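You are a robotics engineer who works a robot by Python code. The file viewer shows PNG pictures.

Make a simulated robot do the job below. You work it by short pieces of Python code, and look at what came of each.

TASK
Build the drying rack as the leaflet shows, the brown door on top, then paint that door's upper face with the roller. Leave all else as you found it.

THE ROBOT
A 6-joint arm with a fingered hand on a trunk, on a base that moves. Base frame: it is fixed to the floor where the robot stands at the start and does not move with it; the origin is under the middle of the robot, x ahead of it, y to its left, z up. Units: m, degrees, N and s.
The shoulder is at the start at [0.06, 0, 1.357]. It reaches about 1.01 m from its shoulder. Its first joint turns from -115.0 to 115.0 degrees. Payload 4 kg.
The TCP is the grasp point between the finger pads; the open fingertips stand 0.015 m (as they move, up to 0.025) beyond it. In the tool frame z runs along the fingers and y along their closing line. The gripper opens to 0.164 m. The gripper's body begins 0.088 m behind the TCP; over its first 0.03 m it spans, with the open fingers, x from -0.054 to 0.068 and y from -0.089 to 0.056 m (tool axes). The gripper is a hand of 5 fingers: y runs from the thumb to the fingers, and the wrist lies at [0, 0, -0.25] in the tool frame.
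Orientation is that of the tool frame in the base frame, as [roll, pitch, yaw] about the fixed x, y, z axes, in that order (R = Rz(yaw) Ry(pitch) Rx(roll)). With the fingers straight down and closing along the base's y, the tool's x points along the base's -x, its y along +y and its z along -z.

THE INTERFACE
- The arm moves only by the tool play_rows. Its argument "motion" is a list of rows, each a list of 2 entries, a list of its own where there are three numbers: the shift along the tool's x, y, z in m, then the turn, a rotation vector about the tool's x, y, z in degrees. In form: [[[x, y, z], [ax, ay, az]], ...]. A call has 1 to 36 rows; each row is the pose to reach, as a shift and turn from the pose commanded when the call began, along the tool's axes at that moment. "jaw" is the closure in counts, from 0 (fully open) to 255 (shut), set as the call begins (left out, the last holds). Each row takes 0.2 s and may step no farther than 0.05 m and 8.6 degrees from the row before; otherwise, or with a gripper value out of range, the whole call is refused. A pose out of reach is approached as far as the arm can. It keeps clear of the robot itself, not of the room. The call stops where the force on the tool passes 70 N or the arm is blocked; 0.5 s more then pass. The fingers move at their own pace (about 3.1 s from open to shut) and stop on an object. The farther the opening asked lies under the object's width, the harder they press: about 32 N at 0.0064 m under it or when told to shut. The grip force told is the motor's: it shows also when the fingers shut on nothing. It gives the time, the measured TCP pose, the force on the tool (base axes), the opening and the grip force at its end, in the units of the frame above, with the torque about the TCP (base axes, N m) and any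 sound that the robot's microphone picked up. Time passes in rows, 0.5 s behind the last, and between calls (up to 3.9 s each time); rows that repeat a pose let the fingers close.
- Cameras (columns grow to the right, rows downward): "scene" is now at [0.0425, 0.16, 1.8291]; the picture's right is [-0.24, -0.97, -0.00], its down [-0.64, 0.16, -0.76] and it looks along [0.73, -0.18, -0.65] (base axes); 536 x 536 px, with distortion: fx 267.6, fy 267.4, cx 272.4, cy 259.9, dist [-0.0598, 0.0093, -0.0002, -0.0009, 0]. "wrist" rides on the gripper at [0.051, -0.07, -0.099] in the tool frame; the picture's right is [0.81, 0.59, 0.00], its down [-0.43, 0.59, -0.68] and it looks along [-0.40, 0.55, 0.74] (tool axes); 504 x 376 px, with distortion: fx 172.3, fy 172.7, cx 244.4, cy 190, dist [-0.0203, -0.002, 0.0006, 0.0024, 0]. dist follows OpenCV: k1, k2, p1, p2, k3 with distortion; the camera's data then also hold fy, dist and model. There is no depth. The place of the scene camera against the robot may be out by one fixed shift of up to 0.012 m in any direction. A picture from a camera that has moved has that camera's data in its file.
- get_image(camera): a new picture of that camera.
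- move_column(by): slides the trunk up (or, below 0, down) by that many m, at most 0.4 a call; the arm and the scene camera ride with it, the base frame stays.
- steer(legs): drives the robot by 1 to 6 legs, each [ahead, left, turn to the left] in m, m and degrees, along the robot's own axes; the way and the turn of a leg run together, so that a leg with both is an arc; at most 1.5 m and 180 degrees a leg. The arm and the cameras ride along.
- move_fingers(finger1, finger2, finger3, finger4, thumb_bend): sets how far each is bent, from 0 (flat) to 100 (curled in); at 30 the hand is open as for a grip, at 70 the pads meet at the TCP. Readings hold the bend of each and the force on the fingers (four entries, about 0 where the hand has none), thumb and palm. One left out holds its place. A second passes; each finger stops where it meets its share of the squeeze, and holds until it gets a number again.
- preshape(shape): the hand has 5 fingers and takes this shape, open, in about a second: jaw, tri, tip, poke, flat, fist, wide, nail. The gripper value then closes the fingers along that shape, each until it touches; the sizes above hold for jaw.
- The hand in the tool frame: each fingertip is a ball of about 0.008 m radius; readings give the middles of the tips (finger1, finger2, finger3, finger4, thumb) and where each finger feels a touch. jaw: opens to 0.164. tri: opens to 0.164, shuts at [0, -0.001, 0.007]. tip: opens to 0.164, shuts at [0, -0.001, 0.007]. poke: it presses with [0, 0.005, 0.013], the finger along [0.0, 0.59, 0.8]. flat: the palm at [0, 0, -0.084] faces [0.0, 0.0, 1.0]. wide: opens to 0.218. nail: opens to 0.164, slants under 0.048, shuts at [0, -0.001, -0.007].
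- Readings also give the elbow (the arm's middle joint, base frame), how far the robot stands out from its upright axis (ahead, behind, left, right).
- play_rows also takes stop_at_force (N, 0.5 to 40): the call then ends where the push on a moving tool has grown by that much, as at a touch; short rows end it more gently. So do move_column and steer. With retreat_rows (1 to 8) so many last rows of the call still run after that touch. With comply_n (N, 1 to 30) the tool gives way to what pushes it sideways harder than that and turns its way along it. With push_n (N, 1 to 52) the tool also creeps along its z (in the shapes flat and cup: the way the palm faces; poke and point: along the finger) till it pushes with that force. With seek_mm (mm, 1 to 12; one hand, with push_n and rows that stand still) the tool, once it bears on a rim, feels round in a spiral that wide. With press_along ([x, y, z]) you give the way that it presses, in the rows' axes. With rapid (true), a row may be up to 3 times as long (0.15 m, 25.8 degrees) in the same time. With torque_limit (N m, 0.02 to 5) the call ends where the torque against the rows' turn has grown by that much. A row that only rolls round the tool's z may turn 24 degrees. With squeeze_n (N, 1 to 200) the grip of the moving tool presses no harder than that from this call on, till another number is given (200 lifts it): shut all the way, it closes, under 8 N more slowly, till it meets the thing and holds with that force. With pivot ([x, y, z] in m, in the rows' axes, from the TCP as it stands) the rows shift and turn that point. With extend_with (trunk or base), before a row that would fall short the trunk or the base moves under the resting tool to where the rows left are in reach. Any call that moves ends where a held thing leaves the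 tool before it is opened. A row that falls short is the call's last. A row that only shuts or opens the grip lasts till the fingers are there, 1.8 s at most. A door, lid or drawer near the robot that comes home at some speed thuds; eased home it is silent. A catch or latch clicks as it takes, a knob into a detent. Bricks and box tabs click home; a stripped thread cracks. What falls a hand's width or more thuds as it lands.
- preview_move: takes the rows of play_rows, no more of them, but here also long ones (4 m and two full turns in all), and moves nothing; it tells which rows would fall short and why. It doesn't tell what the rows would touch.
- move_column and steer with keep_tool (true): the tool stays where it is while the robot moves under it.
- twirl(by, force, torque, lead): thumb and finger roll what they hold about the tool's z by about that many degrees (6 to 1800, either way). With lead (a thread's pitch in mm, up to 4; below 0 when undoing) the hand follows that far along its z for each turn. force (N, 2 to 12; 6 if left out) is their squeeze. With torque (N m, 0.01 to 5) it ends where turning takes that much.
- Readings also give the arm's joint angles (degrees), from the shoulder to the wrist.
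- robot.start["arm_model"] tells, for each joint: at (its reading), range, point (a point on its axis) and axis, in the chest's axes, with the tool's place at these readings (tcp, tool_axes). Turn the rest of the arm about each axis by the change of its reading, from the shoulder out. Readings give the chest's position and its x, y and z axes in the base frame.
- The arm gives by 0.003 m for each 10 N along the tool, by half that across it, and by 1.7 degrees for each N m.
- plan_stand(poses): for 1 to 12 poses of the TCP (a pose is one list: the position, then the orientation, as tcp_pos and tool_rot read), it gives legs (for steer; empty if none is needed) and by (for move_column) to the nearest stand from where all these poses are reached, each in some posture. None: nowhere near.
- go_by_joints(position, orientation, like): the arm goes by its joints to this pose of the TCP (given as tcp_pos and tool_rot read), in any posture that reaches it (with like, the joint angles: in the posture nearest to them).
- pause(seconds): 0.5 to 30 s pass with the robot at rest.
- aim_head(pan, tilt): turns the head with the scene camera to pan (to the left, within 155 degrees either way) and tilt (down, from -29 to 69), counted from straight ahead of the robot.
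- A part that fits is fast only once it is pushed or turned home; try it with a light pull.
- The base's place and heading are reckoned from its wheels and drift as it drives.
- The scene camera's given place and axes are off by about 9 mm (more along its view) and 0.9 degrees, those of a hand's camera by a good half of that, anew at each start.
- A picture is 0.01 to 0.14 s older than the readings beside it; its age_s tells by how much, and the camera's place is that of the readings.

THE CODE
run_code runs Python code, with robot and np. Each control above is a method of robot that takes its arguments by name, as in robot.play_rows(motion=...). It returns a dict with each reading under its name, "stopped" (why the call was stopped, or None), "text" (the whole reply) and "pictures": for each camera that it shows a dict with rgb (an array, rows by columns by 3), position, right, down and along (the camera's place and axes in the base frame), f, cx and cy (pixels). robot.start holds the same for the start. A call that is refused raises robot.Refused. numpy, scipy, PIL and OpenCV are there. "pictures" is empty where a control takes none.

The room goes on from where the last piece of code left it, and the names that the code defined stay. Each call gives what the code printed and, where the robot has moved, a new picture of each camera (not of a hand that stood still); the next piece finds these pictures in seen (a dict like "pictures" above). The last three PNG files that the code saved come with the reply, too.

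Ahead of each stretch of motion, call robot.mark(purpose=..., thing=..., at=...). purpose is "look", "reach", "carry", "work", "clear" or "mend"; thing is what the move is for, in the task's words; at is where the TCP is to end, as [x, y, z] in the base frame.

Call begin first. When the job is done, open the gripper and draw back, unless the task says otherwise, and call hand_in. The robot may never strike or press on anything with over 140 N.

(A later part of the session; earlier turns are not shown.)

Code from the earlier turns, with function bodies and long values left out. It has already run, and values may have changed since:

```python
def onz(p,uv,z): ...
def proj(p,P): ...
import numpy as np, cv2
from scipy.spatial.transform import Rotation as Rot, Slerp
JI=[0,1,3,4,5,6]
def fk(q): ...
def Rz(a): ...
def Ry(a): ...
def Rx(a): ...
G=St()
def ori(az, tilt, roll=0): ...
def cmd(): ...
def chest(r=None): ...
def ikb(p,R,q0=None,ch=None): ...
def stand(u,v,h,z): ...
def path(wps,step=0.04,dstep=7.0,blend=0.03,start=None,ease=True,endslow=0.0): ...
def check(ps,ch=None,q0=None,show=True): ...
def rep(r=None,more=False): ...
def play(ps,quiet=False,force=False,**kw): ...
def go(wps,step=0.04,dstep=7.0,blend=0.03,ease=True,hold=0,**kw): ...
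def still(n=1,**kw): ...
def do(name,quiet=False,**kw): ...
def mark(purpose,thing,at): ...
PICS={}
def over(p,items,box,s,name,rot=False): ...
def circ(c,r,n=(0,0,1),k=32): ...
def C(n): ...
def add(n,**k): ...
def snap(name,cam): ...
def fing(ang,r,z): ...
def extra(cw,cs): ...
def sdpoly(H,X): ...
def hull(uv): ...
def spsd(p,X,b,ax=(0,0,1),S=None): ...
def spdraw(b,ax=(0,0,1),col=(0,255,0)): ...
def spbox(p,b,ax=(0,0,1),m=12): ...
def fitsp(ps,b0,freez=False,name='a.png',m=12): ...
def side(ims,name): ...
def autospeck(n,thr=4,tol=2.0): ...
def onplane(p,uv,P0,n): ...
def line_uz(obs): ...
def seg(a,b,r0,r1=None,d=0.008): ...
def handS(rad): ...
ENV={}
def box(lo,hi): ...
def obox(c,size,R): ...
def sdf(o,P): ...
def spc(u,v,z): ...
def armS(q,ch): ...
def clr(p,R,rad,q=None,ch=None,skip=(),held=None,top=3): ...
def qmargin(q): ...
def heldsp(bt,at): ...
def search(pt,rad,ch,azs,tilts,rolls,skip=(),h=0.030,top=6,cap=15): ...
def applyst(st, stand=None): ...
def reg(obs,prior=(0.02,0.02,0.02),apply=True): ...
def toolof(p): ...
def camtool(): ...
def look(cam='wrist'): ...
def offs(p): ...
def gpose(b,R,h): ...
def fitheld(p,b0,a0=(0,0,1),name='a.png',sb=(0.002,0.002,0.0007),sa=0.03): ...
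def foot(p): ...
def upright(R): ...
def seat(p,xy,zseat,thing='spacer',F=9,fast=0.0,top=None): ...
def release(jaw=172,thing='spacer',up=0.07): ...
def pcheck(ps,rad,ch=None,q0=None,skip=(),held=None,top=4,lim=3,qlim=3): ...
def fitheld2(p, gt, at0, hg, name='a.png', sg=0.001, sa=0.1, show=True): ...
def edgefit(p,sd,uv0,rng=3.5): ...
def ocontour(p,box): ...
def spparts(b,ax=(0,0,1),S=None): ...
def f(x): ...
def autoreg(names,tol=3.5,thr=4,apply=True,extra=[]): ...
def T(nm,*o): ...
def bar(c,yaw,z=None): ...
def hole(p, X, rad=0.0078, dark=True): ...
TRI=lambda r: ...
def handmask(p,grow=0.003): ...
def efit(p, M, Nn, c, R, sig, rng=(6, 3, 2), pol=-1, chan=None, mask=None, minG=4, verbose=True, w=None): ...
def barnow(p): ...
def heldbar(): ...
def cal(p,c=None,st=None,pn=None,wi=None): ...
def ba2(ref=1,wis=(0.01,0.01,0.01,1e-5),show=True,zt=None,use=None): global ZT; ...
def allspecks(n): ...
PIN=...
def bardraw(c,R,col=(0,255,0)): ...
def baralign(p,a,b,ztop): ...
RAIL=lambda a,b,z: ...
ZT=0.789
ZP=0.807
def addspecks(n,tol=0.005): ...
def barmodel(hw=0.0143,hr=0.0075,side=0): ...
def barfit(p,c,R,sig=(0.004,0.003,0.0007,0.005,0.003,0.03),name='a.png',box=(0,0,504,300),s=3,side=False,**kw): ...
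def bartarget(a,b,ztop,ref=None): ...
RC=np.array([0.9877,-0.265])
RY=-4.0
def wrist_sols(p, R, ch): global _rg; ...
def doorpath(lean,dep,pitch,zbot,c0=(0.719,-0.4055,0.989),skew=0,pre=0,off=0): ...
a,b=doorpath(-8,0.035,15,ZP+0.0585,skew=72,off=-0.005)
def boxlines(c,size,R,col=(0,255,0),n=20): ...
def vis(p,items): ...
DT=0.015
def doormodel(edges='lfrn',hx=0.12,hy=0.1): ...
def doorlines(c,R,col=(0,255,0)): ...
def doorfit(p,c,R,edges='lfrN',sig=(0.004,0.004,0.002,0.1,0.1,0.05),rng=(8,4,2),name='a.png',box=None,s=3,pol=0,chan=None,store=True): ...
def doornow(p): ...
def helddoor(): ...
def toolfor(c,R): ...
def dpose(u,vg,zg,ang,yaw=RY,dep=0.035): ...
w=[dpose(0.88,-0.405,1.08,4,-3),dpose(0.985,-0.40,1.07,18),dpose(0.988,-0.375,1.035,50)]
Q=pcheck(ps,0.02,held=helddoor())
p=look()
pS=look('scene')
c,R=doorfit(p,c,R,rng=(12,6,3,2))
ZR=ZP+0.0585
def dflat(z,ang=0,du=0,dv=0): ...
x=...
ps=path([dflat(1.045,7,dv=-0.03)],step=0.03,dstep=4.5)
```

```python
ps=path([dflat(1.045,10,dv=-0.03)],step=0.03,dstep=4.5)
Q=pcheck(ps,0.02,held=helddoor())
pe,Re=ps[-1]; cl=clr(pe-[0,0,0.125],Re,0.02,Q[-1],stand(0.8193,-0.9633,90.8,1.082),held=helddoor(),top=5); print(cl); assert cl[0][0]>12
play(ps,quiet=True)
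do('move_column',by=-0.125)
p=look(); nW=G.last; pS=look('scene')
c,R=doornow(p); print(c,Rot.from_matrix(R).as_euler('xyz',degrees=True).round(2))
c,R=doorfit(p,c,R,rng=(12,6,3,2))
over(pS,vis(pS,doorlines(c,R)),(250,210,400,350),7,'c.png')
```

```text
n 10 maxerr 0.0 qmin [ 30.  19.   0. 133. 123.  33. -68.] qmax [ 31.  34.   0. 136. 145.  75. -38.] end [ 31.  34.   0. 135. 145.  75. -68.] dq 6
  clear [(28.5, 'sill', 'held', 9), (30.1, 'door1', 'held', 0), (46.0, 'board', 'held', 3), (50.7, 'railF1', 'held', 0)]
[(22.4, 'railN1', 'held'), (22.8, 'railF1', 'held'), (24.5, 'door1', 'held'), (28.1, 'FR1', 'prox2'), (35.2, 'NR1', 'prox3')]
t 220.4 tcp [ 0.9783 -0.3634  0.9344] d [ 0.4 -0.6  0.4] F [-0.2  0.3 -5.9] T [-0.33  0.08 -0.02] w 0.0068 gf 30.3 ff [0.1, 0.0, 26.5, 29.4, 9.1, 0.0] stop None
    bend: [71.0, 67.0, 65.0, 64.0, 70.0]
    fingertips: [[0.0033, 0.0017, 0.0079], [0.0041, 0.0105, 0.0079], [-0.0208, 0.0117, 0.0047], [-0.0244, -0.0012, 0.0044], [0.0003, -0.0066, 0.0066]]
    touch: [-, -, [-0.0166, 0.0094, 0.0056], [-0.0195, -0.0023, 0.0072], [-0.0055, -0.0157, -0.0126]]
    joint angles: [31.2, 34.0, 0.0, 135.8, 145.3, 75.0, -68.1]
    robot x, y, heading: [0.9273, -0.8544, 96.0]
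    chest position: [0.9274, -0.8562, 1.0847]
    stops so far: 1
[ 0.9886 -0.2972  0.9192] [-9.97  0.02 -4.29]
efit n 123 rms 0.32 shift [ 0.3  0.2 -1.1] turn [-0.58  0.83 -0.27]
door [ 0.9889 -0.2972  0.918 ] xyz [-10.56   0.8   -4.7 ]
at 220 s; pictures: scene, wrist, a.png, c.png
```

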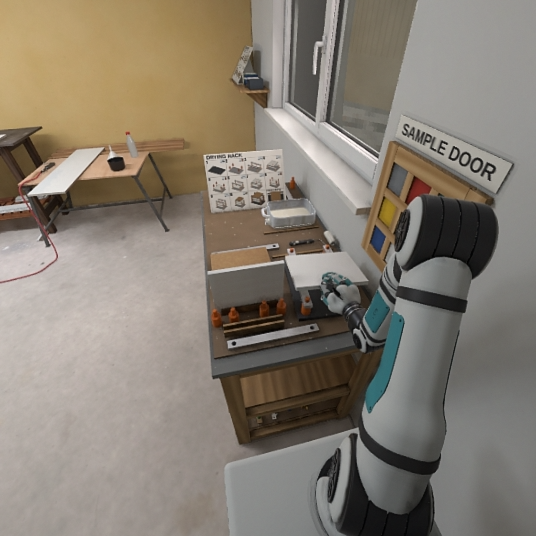

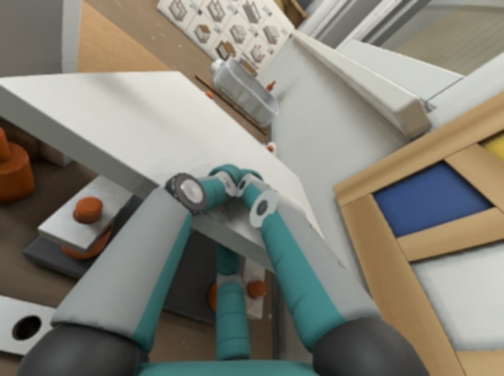

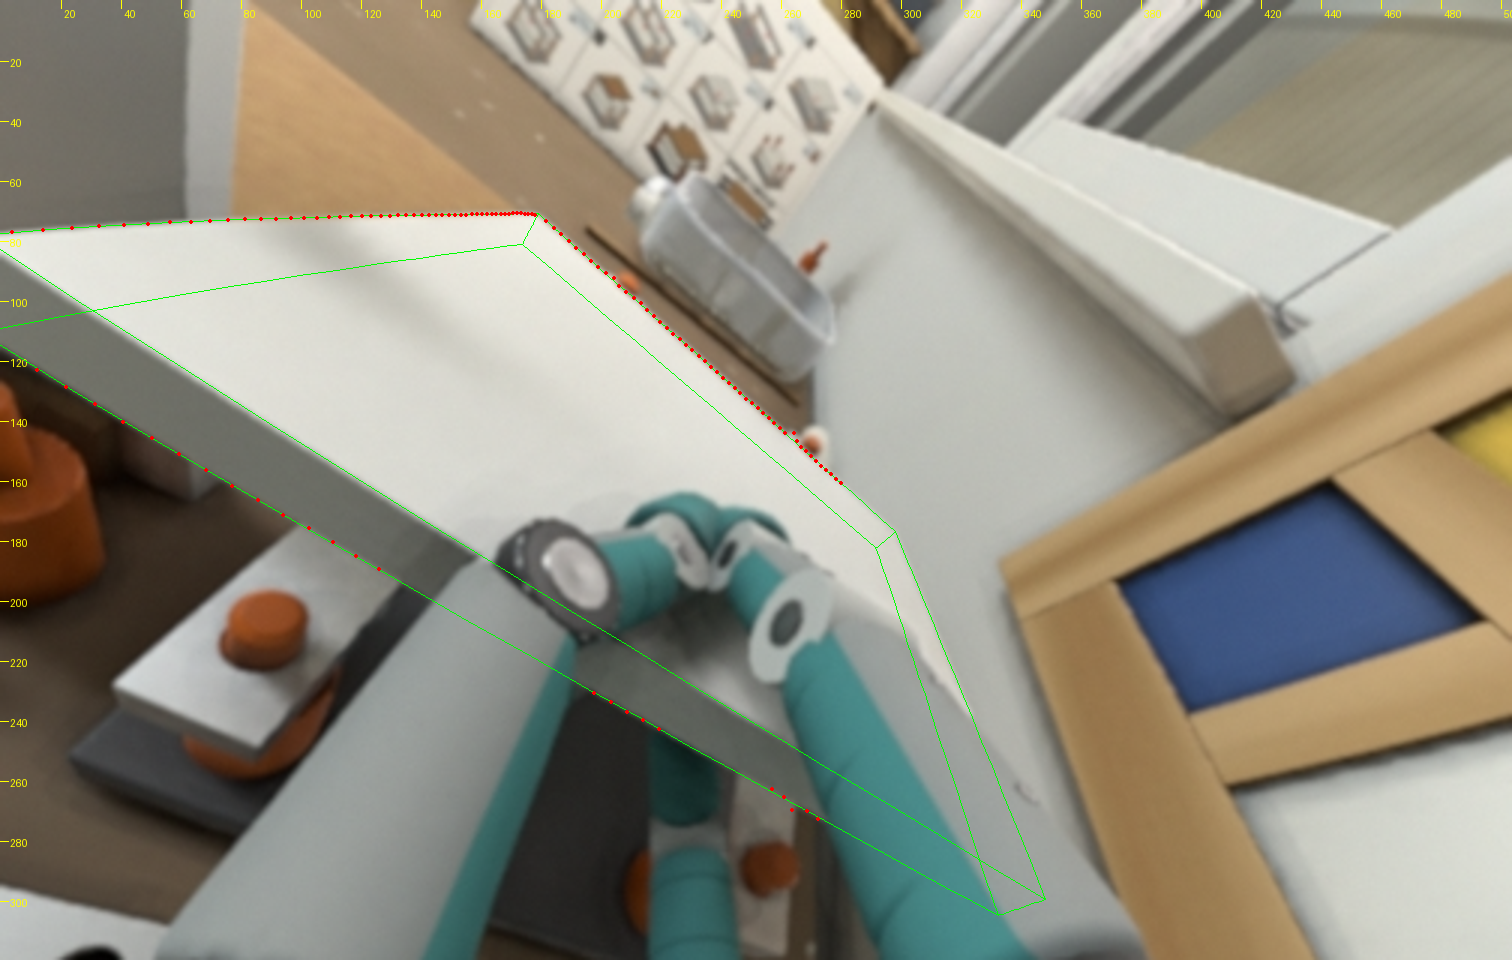

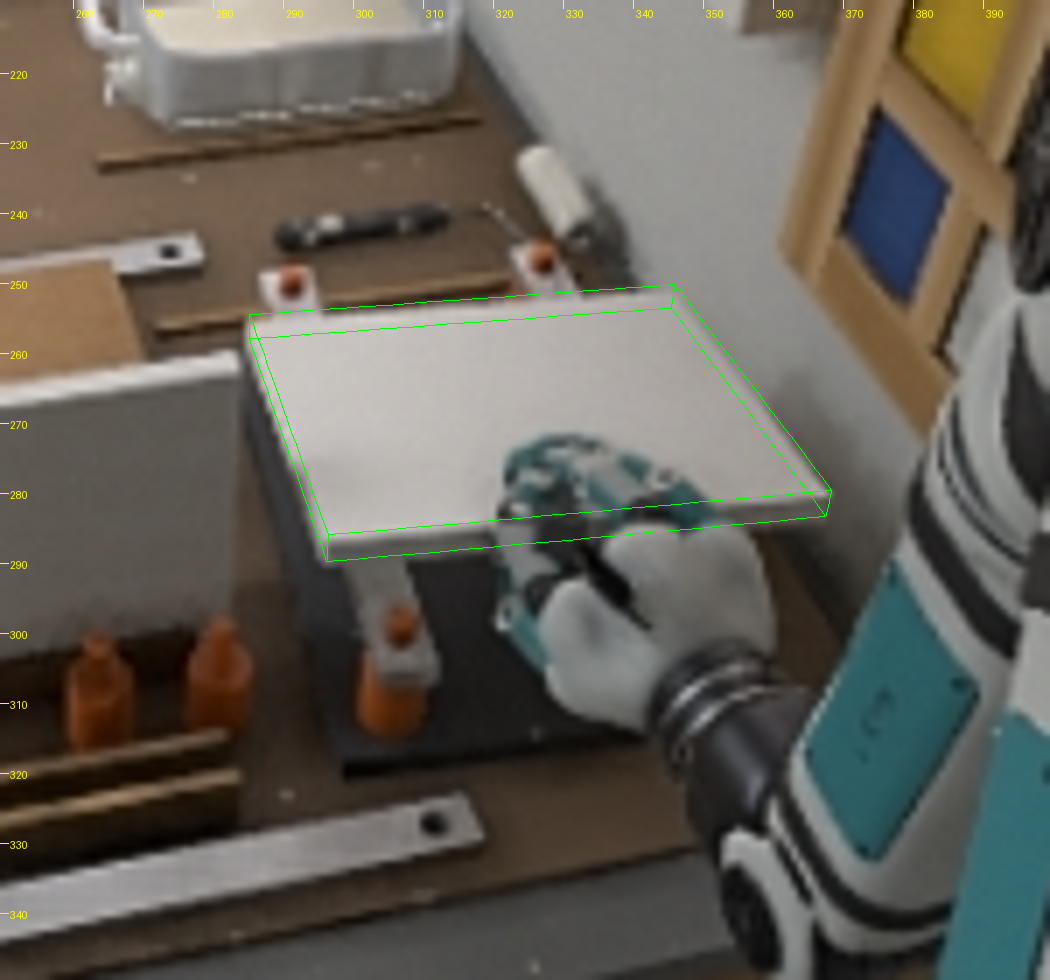

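```python
for k,uv in dict(NR=(89.3,205.5),FR=(258,289),NL=(209.5,93),FL=(270.5,148)).items():
    print(k,onz(p,uv,ZP+0.073)[0].round(4),PIN[k],proj(p,np.r_[PIN[k],ZP+0.073]).round(1))
DT=0.016
c,R=doorfit(p,c,R,edges='lfnN',rng=(3,2),name=None)
it=[(circ(np.r_[PIN[k],z],0.007),(0,255,0)) for k in PIN for z in (ZP+0.073,ZR)]
over(p,vis(p,it),(30,60,300,320),4,'a.png')
ps=path([dflat(ZR+DT+0.017+0.004,10),dflat(ZR+DT+0.014,8),]); Q=check(ps)
print(offs(p))
```

```text
NR [ 0.9031 -0.3892  0.88  ] [ 0.9033 -0.3912] [[ 87.5 208.1]]
FR [ 1.0488 -0.4018  0.88  ] [ 1.0537 -0.3986] [[262.  286.6]]
NL [ 0.9205 -0.131   0.88  ] [ 0.9214 -0.1316] [[209.9  93.5]]
FL [ 1.0664 -0.1479  0.88  ] [ 1.0715 -0.1393] [[272.3 147.2]]
efit n 145 rms 0.39 shift [-4.2  3.1 -1.9] turn [ 0.77 -0.72 -0.75]
door [ 0.985  -0.2942  0.9157] xyz [-9.79 -0.04 -5.31]
n 3 maxerr 0.0 qmin [ 30.  36.   0. 129. 145.  74. -69.] qmax [ 31.  41.   0. 133. 145.  77. -68.] end [ 30.  41.   0. 129. 145.  77. -69.] dq 3
[-0.      0.0019  0.0007]
at 220 s; pictures: a.png
```

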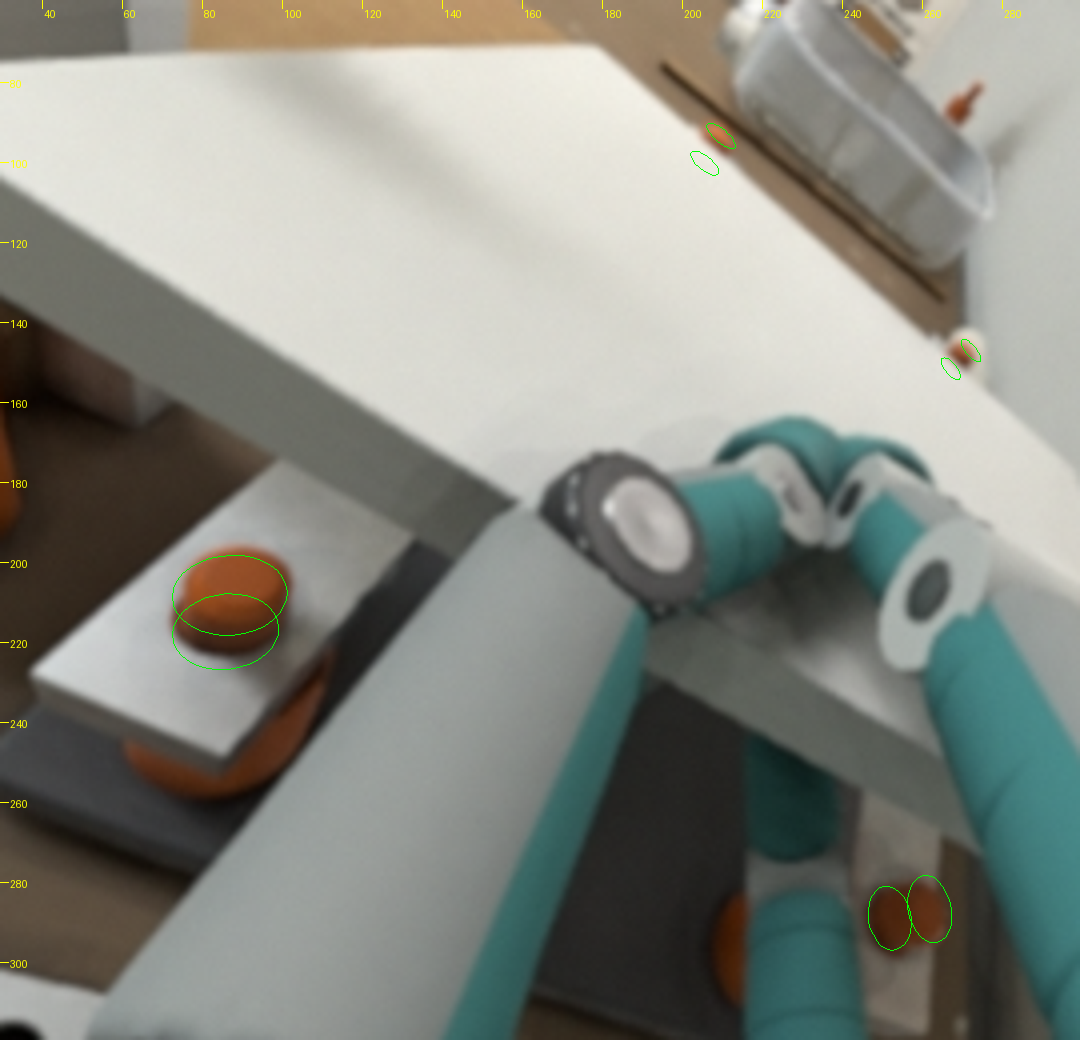

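```python
c,R=doorfit(p,[0.988,-0.2965,0.9172],Rz(-4.9)@Ry(0.5)@Rx(-10.3),edges='lfN',sig=(0.002,0.002,0.001,0.02,0.02,0.02),rng=(3,2),name=None)
o=offs(p); RC=np.array([0.9877,-0.2645])
t1,R1=dflat(ZR+DT+0.1*np.sin(np.radians(9))+0.006,9); t1=t1+o
ps=path([(t1,R1)],step=0.015)
pcheck(ps,0.02,held=helddoor(),lim=2)
mark('carry','white door',t1-[0,0,0.03])
play(ps,quiet=True)
t2=t1+[0,-0.0015,-0.036]; R2=Rot.from_rotvec(Rz(RY)@[np.radians(1.0),0,0]).as_matrix()@R1
ps=path([(t2,R2)],step=0.004,ease=False); check(ps); print(clr(t2-o,R2,0.02))
play(ps,stop_at_force=10,squeeze_n=18); rep(more=True)
p=look(); nW=G.last; pS=look('scene')
c,R=doorfit(p,np.r_[RC,ZR+DT],Rz(RY),rng=(12,6,3,2),edges='lfN')
over(pS,vis(pS,doorlines(c,R)),(250,210,400,350),7,'c.png')
```

```text
efit n 121 rms 0.25 shift [0.2 0.5 0.3] turn [-0.2   0.17  0.2 ]
door [ 0.9883 -0.2959  0.9174] xyz [-10.5    0.71  -4.73]
n 5 maxerr 0.0 qmin [ 29.  35.   0. 130. 145.  75. -69.] qmax [ 31.  40.   0. 135. 147.  76. -68.] end [ 29.  40.   0. 130. 147.  76. -69.] dq 2
  clear [(7.3, 'railN1', 'held', 4), (7.7, 'railF1', 'held', 4), (20.1, 'NL1', 'held', 4), (20.3, 'FL1', 'held', 4)]
n 10 maxerr 0.0 qmin [ 29.  40.   0. 127. 147.  76. -72.] qmax [ 29.  47.   0. 129. 147.  80. -69.] end [ 29.  47.   0. 127. 147.  80. -72.] dq 1
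[(12.8, 'FR1', 'prox2'), (15.6, 'NR1', 'prox4'), (15.9, 'railF1', 'palm')]
t 224.0 tcp [ 0.9787 -0.3346  0.8857] d [ 0.8 -1.3  3.8] F [-0.5 -0.6  3.9] T [ 0.24 -0.03  0.01] w 0.0064 gf 18.3 ff [0.0, 0.1, 15.8, 16.0, 0.0, 0.1] stop None
    touch: [-, -, [-0.0154, 0.011, 0.0041], [-0.0203, -0.002, 0.0046], -]
    joints allow a turn about the tool's z of: [240.0, -100.0]
    stops so far: 1
t 224.0 tcp [ 0.9787 -0.3346  0.8857] d [ 0.8 -1.3  3.8] F [-0.5 -0.6  3.9] T [ 0.24 -0.03  0.01] w 0.0064 gf 18.3 ff [0.0, 0.1, 15.8, 16.0, 0.0, 0.1] stop None
    bend: [70.0, 67.0, 64.0, 63.0, 70.0]
    fingertips: [[0.0047, 0.0009, 0.0085], [0.0046, 0.0109, 0.0079], [-0.0215, 0.0117, 0.0037], [-0.0238, -0.0009, 0.0046], [0.0003, -0.0066, 0.0066]]
    touch: [-, -, [-0.0154, 0.011, 0.0041], [-0.0203, -0.002, 0.0046], -]
    joint angles: [29.2, 46.7, 0.0, 127.2, 147.8, 81.6, -71.7]
    joints allow a turn about the tool's z of: [240.0, -100.0]
    robot x, y, heading: [0.9274, -0.8544, 96.0]
    chest position: [0.9279, -0.8578, 1.0838]
    stops so far: 1
efit n 126 rms 0.33 shift [ 5.6 -5.9  2.5] turn [-1.34  0.32  1.  ]
door [ 0.9929 -0.2708  0.884 ] xyz [-1.34  0.33 -3.  ]
at 224 s; pictures: scene, wrist, a.png, c.png
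```

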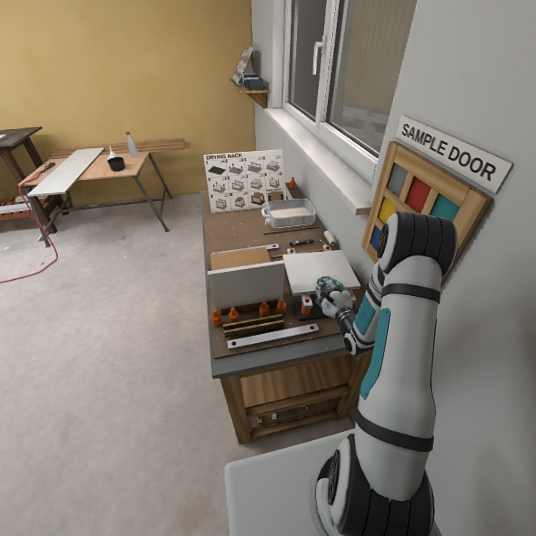

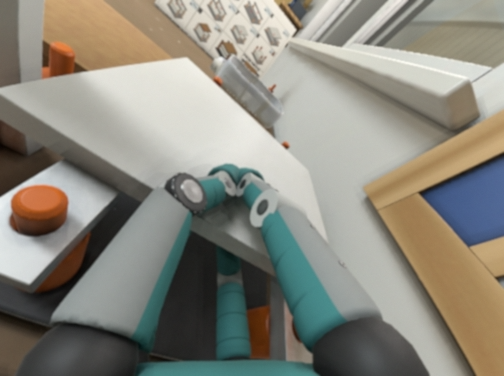

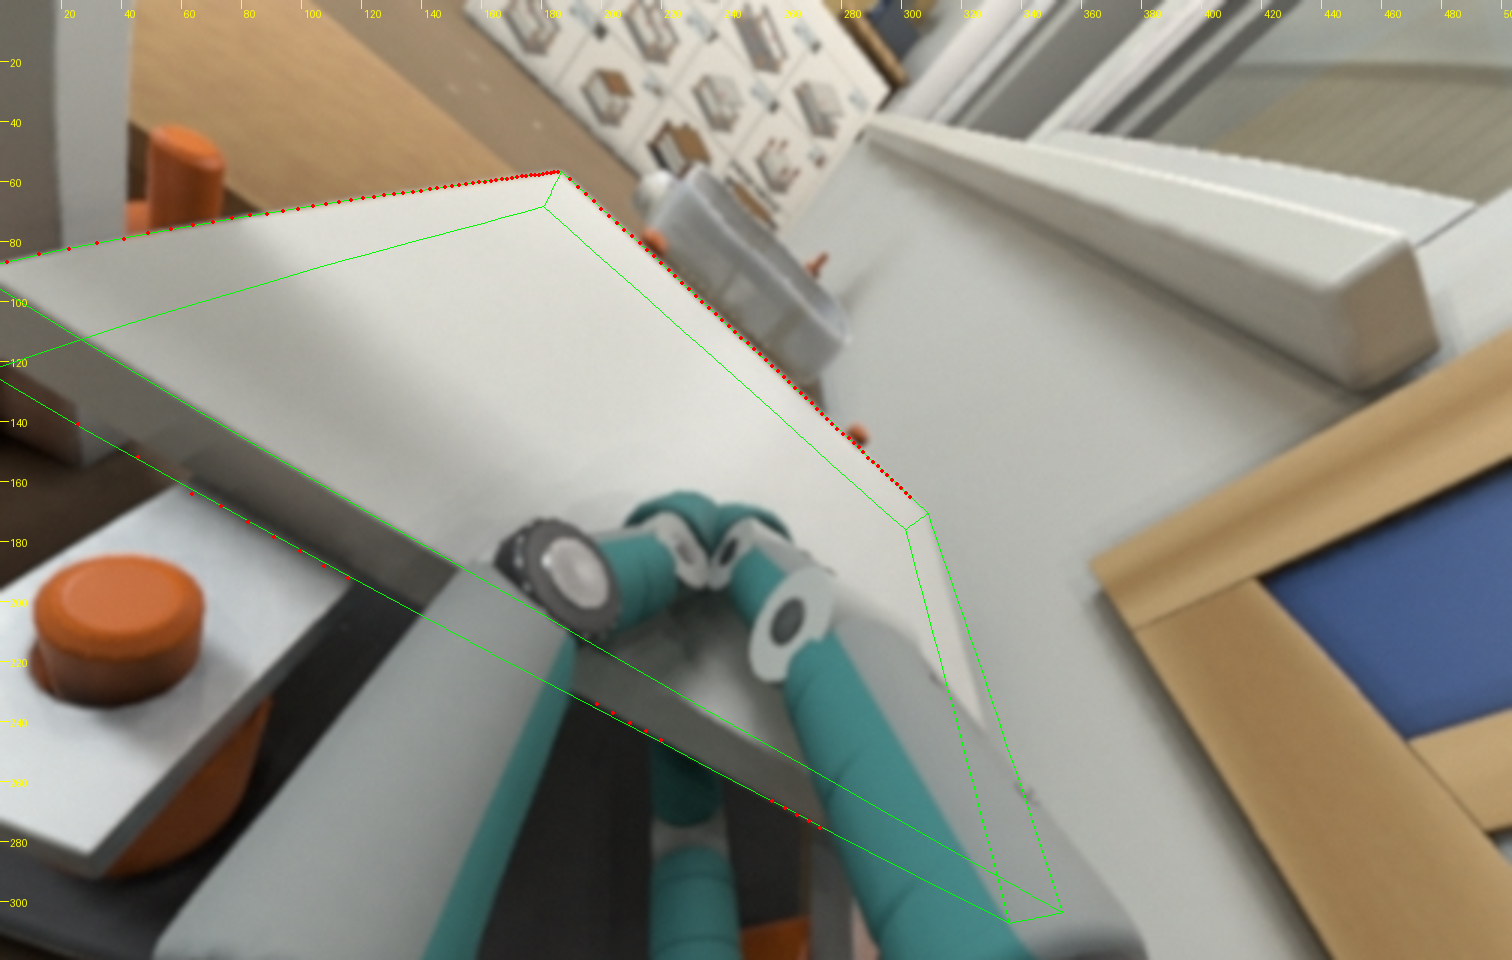

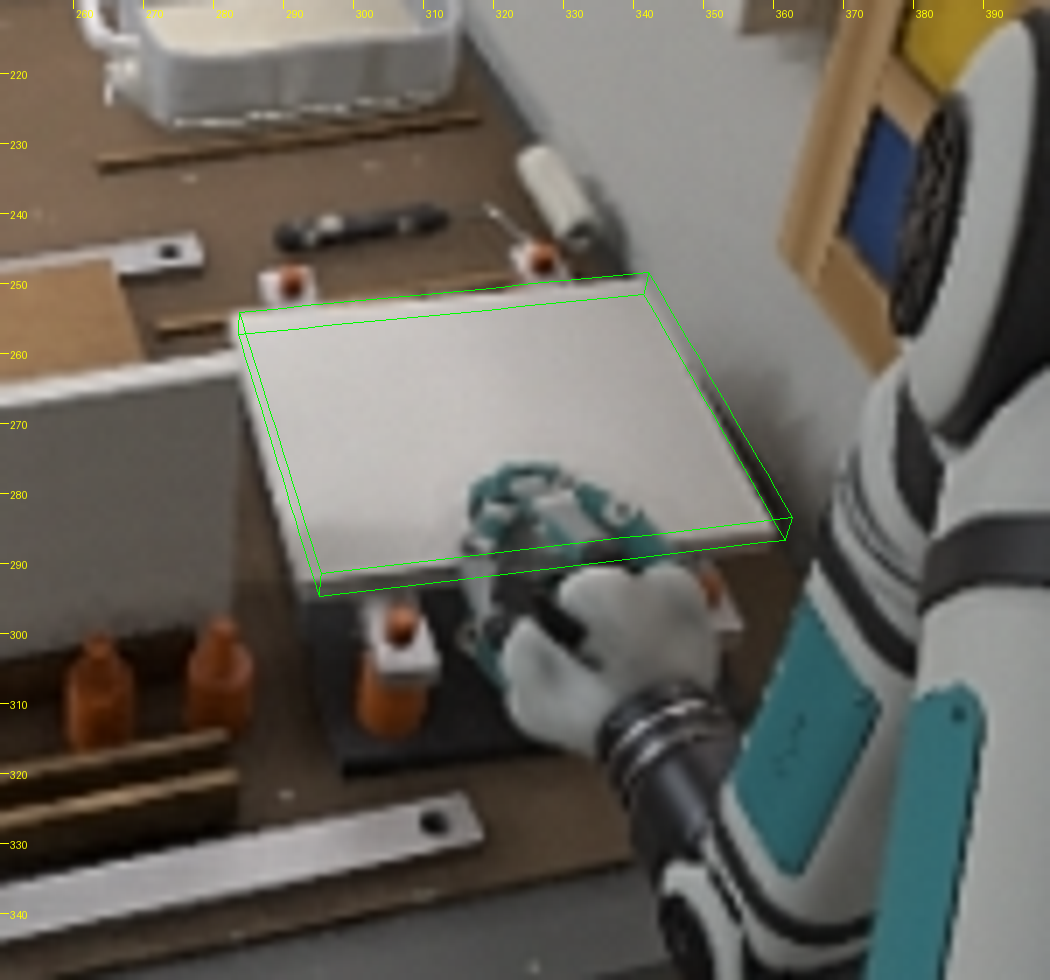

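```python
for dt in (0.014,0.016):
    DT=dt
    c,R=doorfit(p,np.r_[RC,ZR+DT],Rz(RY),rng=(12,6,3,2),edges='lfnN',sig=(0.01,0.01,0.0005,0.003,0.003,0.05),name=None)
c2,R2=doorfit(pS,np.r_[RC,ZR+DT],Rz(RY),rng=(4,3,2),edges='lfr',pol=-1,sig=(0.01,0.01,0.0002,0.001,0.001,0.05),box=(270,230,380,330),s=9,name='b.png')
for k,uv in dict(NL=(291,249),FL=(327,245.5),NR=(306.7,297.8)).items(): print(k,(onz(pS,uv,ZP+0.073)[0][:2]-PIN[k]).round(4))
print('NR wrist',onz(p,(40.5,198),ZP+0.073)[0])
```

```text
efit n 142 rms 0.25 shift [ 2.1 -3.4  1.5] turn [-0.05  0.04 -0.34]
door [ 0.9895 -0.268   0.881 ] xyz [-0.05  0.04 -4.34]
efit n 141 rms 0.38 shift [ 1.5 -2.5 -0.8] turn [-0.01 -0.09 -0.26]
door [ 0.989  -0.2671  0.8807] xyz [-0.01 -0.09 -4.26]
efit n 160 rms 0.36 shift [-3.1 -8.   0. ] turn [-0.   -0.01 -0.37]
door [ 0.984  -0.2722  0.8815] xyz [-0.   -0.01 -4.37]
NL [-0.0061 -0.0057]
FL [-0.0064 -0.0062]
NR [-0.0045 -0.0017]
NR wrist [ 0.9035 -0.3883  0.88  ]
at 224 s; pictures: b.png
```

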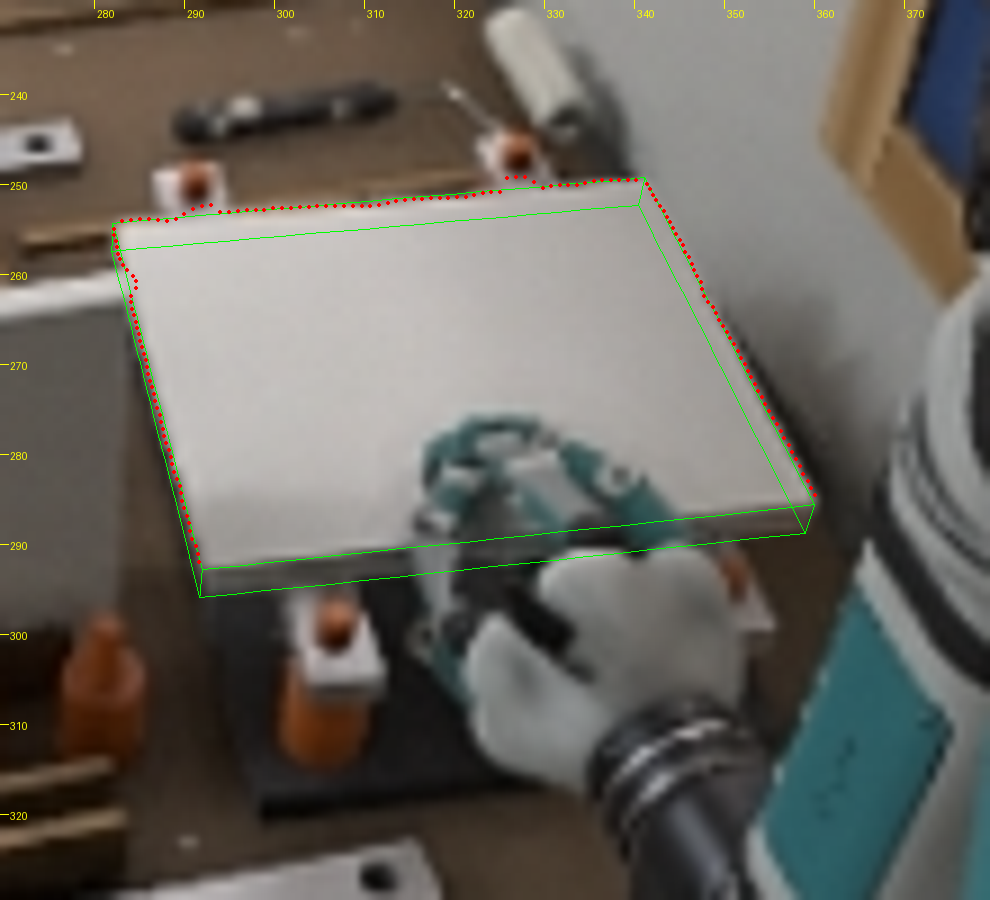

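```python
DT=0.0145
wn=[n for n in PICS if n[0]=='W'][-10:]; print([(n,PICS[n]['tcp'].round(3).tolist()) for n in wn])
pl=[C(n) for n in wn if abs(PICS[n]['tcp'][0]-0.73)<0.03 and PICS[n]['tcp'][2]<1.1]
print(len(pl))
pp=pl[-1]
for k,uv in dict(H=(276.5,98),G=(297.5,119.5)).items(): print(k,onz(pp,uv,ZT+0.04)[0])
SPC={}
for k,g in dict(E=(0.599,-0.3616),F=(0.657,-0.3676),H=tuple(onz(pp,(276.5,98),ZT+0.04)[0][:2]),G=tuple(onz(pp,(297.5,119.5),ZT+0.04)[0][:2])).items():
    SPC[k]=fitsp(pl[-3:],np.r_[g,ZT],name='a.png' if k=='H' else ('b.png' if k=='G' else None),m=6); ENV[k]=spc(*SPC[k])
for uv in ((199,58),(193,72),(285,128.5),(277,137)): print([onz(pp,uv,z)[0].round(4) for z in (0.815,0.824)])
```

```text
[('W74', [1.044, -0.313, 0.892]), ('W76', [1.045, -0.312, 0.869]), ('W78', [0.714, -0.4, 1.038]), ('W80', [0.715, -0.394, 0.96]), ('W81', [0.715, -0.394, 0.96]), ('W82', [0.715, -0.397, 0.984]), ('W84', [0.744, -0.396, 1.08]), ('W86', [0.984, -0.377, 1.038]), ('W88', [0.978, -0.363, 0.934]), ('W90', [0.979, -0.335, 0.886])]
5
H [ 0.7648 -0.3589  0.829 ]
G [ 0.8206 -0.3618  0.829 ]
spacer [ 0.6005 -0.3624  0.789 ] rms 0.59 n 423
spacer [ 0.6581 -0.3682  0.789 ] rms 0.59 n 364
spacer [ 0.7646 -0.3584  0.789 ] rms 0.36 n 336
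spacer [ 0.8243 -0.3623  0.789 ] rms 0.36 n 328
[array([ 0.6203, -0.394 ,  0.815 ]), array([ 0.6227, -0.3923,  0.824 ])]
[array([ 0.621 , -0.4186,  0.815 ]), array([ 0.6233, -0.4163,  0.824 ])]
[array([ 0.8186, -0.3907,  0.815 ]), array([ 0.8159, -0.3891,  0.824 ])]
[array([ 0.8182, -0.4137,  0.815 ]), array([ 0.8155, -0.4115,  0.824 ])]
at 224 s; pictures: a.png, b.png
```

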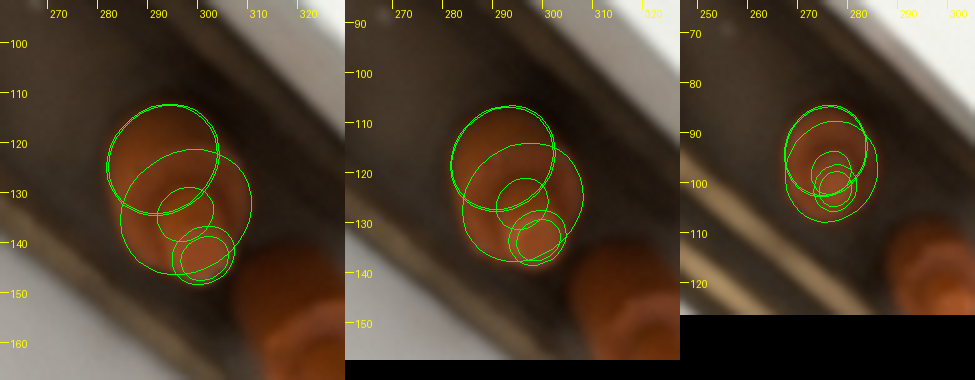

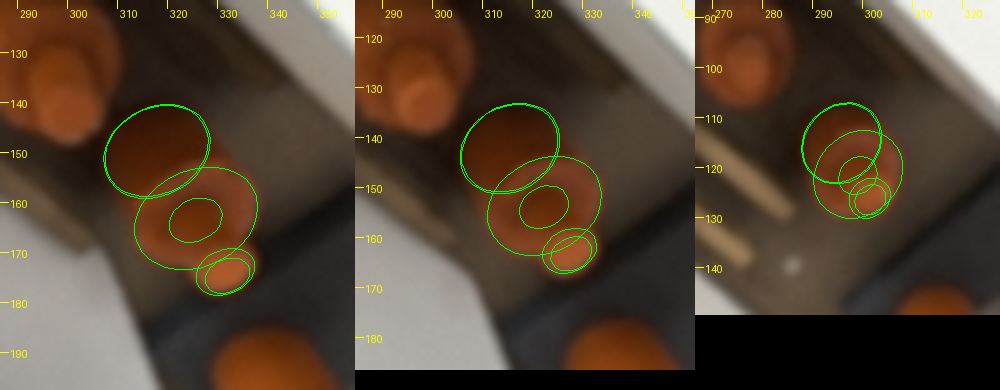

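```python
ENV['stand2']=box([0.62,-0.4205,ZT],[0.82,-0.388,0.822]); ENV['stand1']=box([0.62,-0.332,ZT],[0.82,-0.298,0.822])
ENV['door1']=obox([0.719,-0.315,0.889],[0.24,0.015,0.2],np.eye(3))
ENV['doorL1']=obox([0.989,-0.2645,ZR+DT/2],[0.24,0.2,DT],Rz(RY))
ch=stand(0.8193,-0.9633,90.8,1.207)
def srch(b,h,rad,ch,azs,tilts,rolls,skip=(),top=6,need=3,q0=(10,45,0,100,0,25,0)):
    out=[]
    for az in azs:
        for tl in tilts:
            for ro in rolls:
                R=ori(az,tl,ro); t=gpose(b,R,h); cl=clr(t,R,rad,skip=skip,top=1)[0]
                if cl[0]>=need: out.append((tl,-min(cl[0],12),az,ro,cl))
    res=[]
    for tl,_,az,ro,cl in sorted(out):
        R=ori(az,tl,ro); t=gpose(b,R,h); q,e=ikb(t,R,list(q0[:6])+[-ro],ch)
        if e<1 and qmargin(q)>4:
            c2=clr(t,R,rad,q,ch,skip=skip,top=1)[0]
            if c2[0]>=need: res.append((az,tl,ro)); print('  ',az,tl,ro,c2,q[JI].round(0))
        if len(res)>=top: break
    return res
for k in 'GHFE':
    print(k); srch(SPC[k],0.0625,0.022,ch,range(45,166,15),(15,20,25,30,35),(-72,-54,-36,-18,0,18,36,54,72),skip=(k,),top=6,need=4)
```

```text
G
   75 20 -54 (4.0, 'door1', 'prox0') [ -1.  41. 115. -53.   7. 123.]
   75 20 18 (4.0, 'door1', 'prox1') [ -1.  41. 115. -53.   7.  51.]
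   75 25 18 (7.8, 'door1', 'mid2') [  -2.   41.  119. -114.    8.  113.]
   90 25 -72 (5.2, 'doorL1', 'mid1') [  2.  41. 119.  -4.  -5.  76.]
   90 25 0 (5.2, 'doorL1', 'mid2') [  2.  41. 119.  -4.  -5.   3.]
   90 25 72 (5.2, 'doorL1', 'mid3') [  2.  41. 119.  -4.  -5. -69.]
H
   90 25 -72 (4.6, 'door1', 'mid0') [ -6.  41. 118.  36.  -5.  42.]
   90 25 0 (4.6, 'door1', 'mid1') [ -6.  41. 118.  36.  -5. -30.]
   90 25 72 (4.6, 'door1', 'mid2') [  -6.   41.  118.   36.   -5. -102.]
   90 30 -72 (7.6, 'door1', 'mid0') [ -6.  41. 121.  17. -13.  62.]
   90 30 0 (7.6, 'door1', 'mid1') [ -6.  41. 121.  17. -13. -10.]
   90 30 72 (7.6, 'door1', 'mid2') [ -6.  41. 121.  17. -13. -82.]
F
   90 15 -72 (4.2, 'door1', 'prox0') [-18.  43. 108. -19.  15. 108.]
   90 15 0 (4.2, 'door1', 'prox1') [-18.  43. 108. -19.  15.  36.]
   90 15 72 (4.2, 'door1', 'prox2') [-18.  43. 108. -19.  15. -36.]
   90 20 -72 (9.6, 'door1', 'prox0') [-19.  43. 112. -45.   9. 135.]
   90 20 0 (9.6, 'door1', 'prox1') [-19.  43. 112. -45.   9.  63.]
   90 20 72 (9.6, 'door1', 'prox2') [-19.  43. 112. -45.   9.  -9.]
E
   75 15 -72 (6.1, 'door1', 'mid0') [-25.  47. 101. -26.  23. 136.]
   75 15 0 (6.1, 'door1', 'mid1') [-25.  47. 101. -26.  23.  64.]
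   75 15 72 (6.1, 'door1', 'mid2') [-25.  47. 101. -26.  23.  -8.]
   60 15 -54 (4.3, 'door1', 'prox1') [-27.  48.  98. -27.  28. 135.]
   60 15 18 (4.3, 'door1', 'prox2') [-27.  48.  98. -27.  28.  63.]
   60 20 -54 (9.1, 'door1', 'prox1') [-28.  48. 100. -40.  27. 148.]
at 224 s; pictures: none, as the robot has not moved
```

```python
print(fk([0,0,0,0,0,0,0])[2].round(3))
for cz in (1.085,1.02,0.96):
    ch=stand(0.8193,-0.9633,90.8,cz); print('chest',cz)
    for k,o_ in dict(G=(80,25,10),H=(90,28,0),F=(90,22,0),E=(80,18,0)).items():
        R=ori(*o_); t=gpose(SPC[k],R,0.0625); q,e=wrist_sols(t,R,ch); q2,e2=wrist_sols(t+[0,-0.02,0.10],R,ch); print('  ',k,q[JI].round(0),q2[JI].round(0),clr(t,R,0.022,q,ch,skip=(k,),top=2))
    for k,o_ in dict(FL=(72,21,0),NL=(82,18,0),FR=(65,15,0),NR=(80,12,0)).items():
        R=ori(*o_); t=gpose(np.r_[PIN[k],ZR],R,0.0625); q,e=wrist_sols(t,R,ch); q2,e2=wrist_sols(t+[0,0,0.04],R,ch); print('  ',k,q[JI].round(0),round(e),q2[JI].round(0),round(e2),clr(t,R,0.022,q,ch,top=2))
```

```text
[[ 0.058  0.    -0.1  ]
 [ 0.058  0.001  0.   ]
 [ 0.097  0.001  0.353]
 [ 0.058  0.001  0.482]
 [ 0.057  0.001  0.757]
 [ 0.057  0.001  0.827]]
chest 1.085
   G [ -1.  23. 122. -26.  11.  26.] [ -1.   9. 124. -12.  24.  12.] [(7.6, 'doorL1', 'mid2'), (7.9, 'door1', 'mid1')]
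   H [ -6.  23. 123. -31.   6.  37.] [ -7.   8. 125. -11.  19.  17.] [(6.4, 'door1', 'mid1'), (10.1, 'G', 'mid3')]
   F [-19.  26. 116. -24.  19.  41.] [-20.  13. 117. -15.  30.  33.] [(11.8, 'door1', 'prox1'), (12.0, 'stand2', 'tip4')]
   E [-26.  31. 106. -22.  30.  54.] [-27.  19. 107. -17.  40.  49.] [(7.5, 'door1', 'prox2'), (13.1, 'F', 'mid3')]
   FL [19. 57. 50.  0. 52. -0.] 0 [19. 55. 47.  0. 57. -0.] 0 [(5.5, 'sill', 'palm'), (31.4, 'doorL1', 'tip4')]
   NL [ 8. 53. 56. -0. 53.  1.] 0 [ 8. 51. 53. -0. 58.  0.] 0 [(32.4, 'doorL1', 'tip4'), (35.1, 'NL1', 'tip4')]
   FR [ 26.  20. 110.  -0.  35.   0.] 0 [ 26.  16. 108.  -0.  41.   0.] 0 [(37.7, 'FR1', 'tip4'), (46.0, 'doorL1', 'tip0')]
   NR [ 10.  16. 115.  -0.  37.   1.] 0 [ 10.  13. 113.  -0.  43.   1.] 0 [(37.5, 'door1', 'prox1'), (37.8, 'NR1', 'tip4')]
chest 1.02
   G [ -1.  15. 121. -15.  20.  15.] [ -1.   3. 120.  -9.  33.   8.] [(7.6, 'doorL1', 'mid2'), (7.9, 'door1', 'mid1')]
   H [ -6.  15. 123. -13.  15.  19.] [ -7.   2. 122.  -7.  29.  13.] [(6.4, 'door1', 'mid1'), (10.1, 'G', 'mid3')]
   F [-19.  19. 115. -17.  26.  34.] [-20.   7. 114. -12.  39.  29.] [(11.8, 'door1', 'prox1'), (12.0, 'stand2', 'tip4')]
   E [-26.  25. 105. -18.  37.  49.] [-27.  15. 104. -15.  48.  46.] [(7.5, 'door1', 'prox2'), (13.1, 'F', 'mid3')]
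   FL [19. 54. 45.  0. 60. -0.] 0 [19. 54. 40.  0. 65. -0.] 0 [(5.5, 'sill', 'palm'), (31.4, 'doorL1', 'tip4')]
   NL [ 8. 51. 51. -0. 61.  0.] 0 [ 8. 50. 46. -0. 66.  0.] 0 [(32.4, 'doorL1', 'tip4'), (35.1, 'NL1', 'tip4')]
   FR [ 26.  15. 107.  -0.  44.   0.] 0 [ 26.  12. 104.  -0.  49.   0.] 0 [(37.7, 'FR1', 'tip4'), (46.0, 'doorL1', 'tip0')]
   NR [ 10.  11. 111.  -0.  46.   1.] 0 [ 10.   8. 108.  -0.  52.   1.] 0 [(37.5, 'door1', 'prox1'), (37.8, 'NR1', 'tip4')]
chest 0.96
   G [ -1.   9. 119. -10.  28.  10.] [ -1.  -1. 115.  -7.  42.   6.] [(7.6, 'doorL1', 'mid2'), (7.9, 'door1', 'mid1')]
   H [ -6.   9. 121.  -8.  23.  14.] [ -7.  -2. 117.  -6.  37.  11.] [(6.4, 'door1', 'mid1'), (10.1, 'G', 'mid3')]
   F [-19.  13. 113. -13.  34.  30.] [-20.   4. 109. -10.  47.  27.] [(11.8, 'door1', 'prox1'), (12.0, 'stand2', 'tip4')]
   E [-26.  20. 102. -15.  44.  46.] [-27.  11.  99. -13.  56.  43.] [(7.5, 'door1', 'prox2'), (13.1, 'F', 'mid3')]
   FL [19. 55. 36.  0. 68. -0.] 0 [19. 58. 25.  0. 77. -0.] 0 [(5.5, 'sill', 'palm'), (31.4, 'doorL1', 'tip4')]
   NL [ 8. 50. 43. -0. 69.  0.] 0 [ 8. 51. 36. -0. 75.  0.] 0 [(32.4, 'doorL1', 'tip4'), (35.1, 'NL1', 'tip4')]
   FR [ 26.  11. 102.  -0.  52.   0.] 0 [26.  9. 98. -0. 57.  0.] 0 [(37.7, 'FR1', 'tip4'), (46.0, 'doorL1', 'tip0')]
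   NR [ 10.   7. 107.  -0.  54.   1.] 0 [ 10.   5. 103.  -0.  60.   1.] 0 [(37.5, 'door1', 'prox1'), (37.8, 'NR1', 'tip4')]
at 224 s; pictures: none, as the robot has not moved
```

```python
open('lib9.py','a').write('''
def fkb(q,ch=None):
    c,A=ch or chest(); p,R,_=fk(q); return A@p+c,A@R
def jway(qs,n=8,ch=None):
    # waypoints along straight joint-space legs
    out=[]
    for qa,qb in zip(qs[:-1],qs[1:]):
        for s in np.arange(1,n+1)/n: out.append(fkb(np.array(qa)*(1-s)+np.array(qb)*s,ch))
    return out
''')
exec(open('lib9.py').read())
t,Rr=cmd(); ch=chest()
tA=t+Rz(RY)@[-0.001,0.0035,0.0035]
print('open',clr(tA,Rr,0.042,G.r['joint angles'],skip=('doorL1',)))
Rw=Rot.from_rotvec(Rz(RY)@[np.radians(-7),0,0]).as_matrix()@Rr
tB=tA+Rz(RY)@[0,-0.055,0.002]; tC=tA+Rz(RY)@[-0.003,-0.085,0.05]; Rw2=Rot.from_rotvec(Rz(RY)@[np.radians(-18),0,0]).as_matrix()@Rr
RG=ori(80,25,10); tG=gpose(SPC['G'],RG,0.0625); preG=tG-RG[:,2]*0.055+[0,0,0.01]
ps0=path([(tB,Rw),(tC,Rw2)],start=(tA,Rr),step=0.025); Q=pcheck(ps0,0.042,skip=('doorL1',),lim=1,qlim=-1) if False else check(ps0)[0]
print([clr(*x,0.042,top=1)[0] for x in ps0])
qC=Q[-1]; qG,_=wrist_sols(preG,RG,ch); print(qC.round(0),qG.round(0))
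qM=(qC+qG)/2; qM[1]-=4; qM[5]=22
W=jway([qC,qM,qG],5)
for x in W: print(x[0].round(3),x[1][:,2].round(2),clr(*x,0.042,top=1))
```

```text
open [(7.1, 'FR1', 'prox2'), (12.3, 'railF1', 'prox2'), (13.0, 'NR1', 'prox3')]
n 7 maxerr 0.0 qmin [ 29.  19.   0. 128. 137.  55. -71.] qmax [ 33.  45.   0. 144. 147.  79. -60.] end [ 33.  19.   0. 144. 137.  55. -60.] dq 7
[(5.4, 'doorL1', 'tip2'), (5.0, 'doorL1', 'tip2'), (3.1, 'doorL1', 'tip2'), (15.3, 'railN1', 'mid3'), (19.8, 'railN1', 'tip3'), (29.4, 'railN1', 'tip3'), (34.5, 'railN1', 'tip3')]
[ 33.  19.   0. 144. 137.  55. -60.] [ -2.  13.   0. 125. -17.  18.  18.]
[ 0.91  -0.416  0.92 ] [-0.26  0.83 -0.49] [(22.6, 'railN1', 'tip2')]
[ 0.87  -0.429  0.904] [-0.37  0.7  -0.61] [(12.5, 'railN1', 'tip2')]
[ 0.851 -0.444  0.891] [-0.39  0.57 -0.73] [(20.3, 'NR1', 'tip1')]
[ 0.85  -0.451  0.883] [-0.33  0.47 -0.82] [(24.3, 'railN1', 'tip1')]
[ 0.859 -0.445  0.886] [-0.22  0.43 -0.88] [(16.6, 'railN1', 'tip2')]
[ 0.849 -0.444  0.885] [-0.18  0.37 -0.91] [(12.2, 'railN1', 'tip2')]
[ 0.842 -0.439  0.887] [-0.12  0.34 -0.93] [(10.4, 'railN1', 'tip2')]
[ 0.837 -0.427  0.893] [-0.05  0.34 -0.94] [(17.3, 'NR1', 'tip2')]
[ 0.83  -0.41   0.903] [ 0.02  0.36 -0.93] [(25.7, 'railN1', 'tip3')]
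[ 0.82  -0.388  0.918] [ 0.07  0.42 -0.91] [(18.2, 'door1', 'mid1')]
at 224 s; pictures: none, as the robot has not moved
```

```python
tB=tA+Rz(RY)@[0,-0.05,0.0]; Rw=Rot.from_rotvec(Rz(RY)@[np.radians(-5),0,0]).as_matrix()@Rr
ps1=path([(tB,Rw)],start=(tA,Rr),step=0.02); Q1,_=check(ps1); print([clr(*x,0.042,top=1)[0] for x in ps1])
ps2=path([(tB+[-0.005,-0.012,0.045],Rw2),(np.array([0.935,-0.40,0.955]),W[1][1]),(np.array([0.885,-0.405,0.95]),W[4][1]),(preG,RG)],start=(tB,Rw),step=0.03,dstep=6.5)
Q2=pcheck(ps2,0.03,q0=Q1[-1]); print(Q2[::2,JI].round(0))
mark('carry','white door',tA)
go([(tA,Rr)],step=0.003,quiet=True)
mark('clear','white door',tB)
still(1,jaw=150); 
play(ps1)
mark('reach','spacer',tG)
play(ps2,jaw=208)
p=look(); nW=G.last; pS=look('scene')
c2,R2=doorfit(pS,np.r_[RC,ZR+DT]-[0.005,0.005,0],Rz(RY),rng=(4,3,2),edges='fr',pol=-1,sig=(0.01,0.01,0.0002,0.001,0.001,0.05),box=(270,230,380,330),s=9,name='b.png')
b_=fitsp([p],SPC['G'],m=8)
```

```text
n 5 maxerr 0.0 qmin [ 29.  41.   0. 127. 144.  77. -72.] qmax [ 32.  46.   0. 135. 148.  79. -71.] end [ 32.  41.   0. 135. 144.  77. -72.] dq 3
[(5.7, 'doorL1', 'tip2'), (4.3, 'FR1', 'prox2'), (5.9, 'doorL1', 'tip2'), (8.0, 'doorL1', 'tip2'), (10.3, 'doorL1', 'tip1')]
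n 23 maxerr 0.0 qmin [ -2.  10.   0. 125. -17.  18. -70.] qmax [ 33.  38.   0. 140. 144.  74.  18.] end [ -2.  13.   0. 125. -17.  18.  18.] dq 12
  clear [(5.6, 'doorL1', 'tip2', 0), (18.6, 'railF1', 'mid2', 0), (19.7, 'railN1', 'mid3', 0), (20.1, 'NR1', 'mid3', 0)]
[[ 32.  38. 136. 144.  74. -70.]
 [ 32.  24. 140. 138.  56. -61.]
 [ 33.  17. 137. 117.  46. -48.]
 [ 33.  15. 132.  94.  43. -32.]
 [ 30.  13. 129.  78.  39. -23.]
 [ 25.  11. 127.  64.  34. -16.]
 [ 19.  10. 125.  47.  31.  -6.]
 [ 14.  10. 125.  35.  28.  -2.]
 [ 10.  10. 125.  24.  24.  -1.]
 [  5.  11. 125.  10.  21.   4.]
 [  1.  12. 125.  -7.  19.  12.]
 [ -2.  13. 125. -17.  18.  18.]]
t 226.2 tcp [ 0.9776 -0.3302  0.8872] d [ 0.4 -0.5  1.8] F [-0.  -0.2  0.6] T [ 0.01 -0.   -0.01] w 0.0681 gf 0.1 ff [0.0, 0.1, 0.0, 0.0, 0.1, 0.1] stop None
    mean force: [-0.07, -0.16, -0.87]
    joints allow a turn about the tool's z of: [240.0, -100.0]
    stops so far: 1
t 227.5 tcp [ 0.9738 -0.3801  0.8865] d [ 0.1 -0.5  1.1] F [0.1 0.2 0.3] T [ 0.03 -0.05 -0.02] w 0.068 gf 0.0 ff [0.0, 0.0, 0.0, 0.0, 0.0, 0.0] stop None
    joints allow a turn about the tool's z of: [240.0, -100.0]
    stops so far: 1
t 233.0 tcp [ 0.8203 -0.3885  0.9182] d [ 0.6 -0.4  0.5] F [-0.3  0.4  0.6] T [-0.02  0.    0.  ] w 0.0303 gf 0.1 ff [0.0, 0.0, 0.1, 0.0, 0.0, 0.0] stop None
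    joints allow a turn about the tool's z of: [150.0, -190.0]
    stops so far: 1
efit n 60 rms 0.88 shift [-5.6  4.3  0. ] turn [  0.     0.   -10.72]
door [ 0.9775 -0.2649  0.88  ] xyz [  0.     0.   -14.72]
spacer [ 0.8231 -0.3611  0.789 ] rms 0.52 n 168
at 233 s; pictures: scene, wrist, b.png, a.png
```

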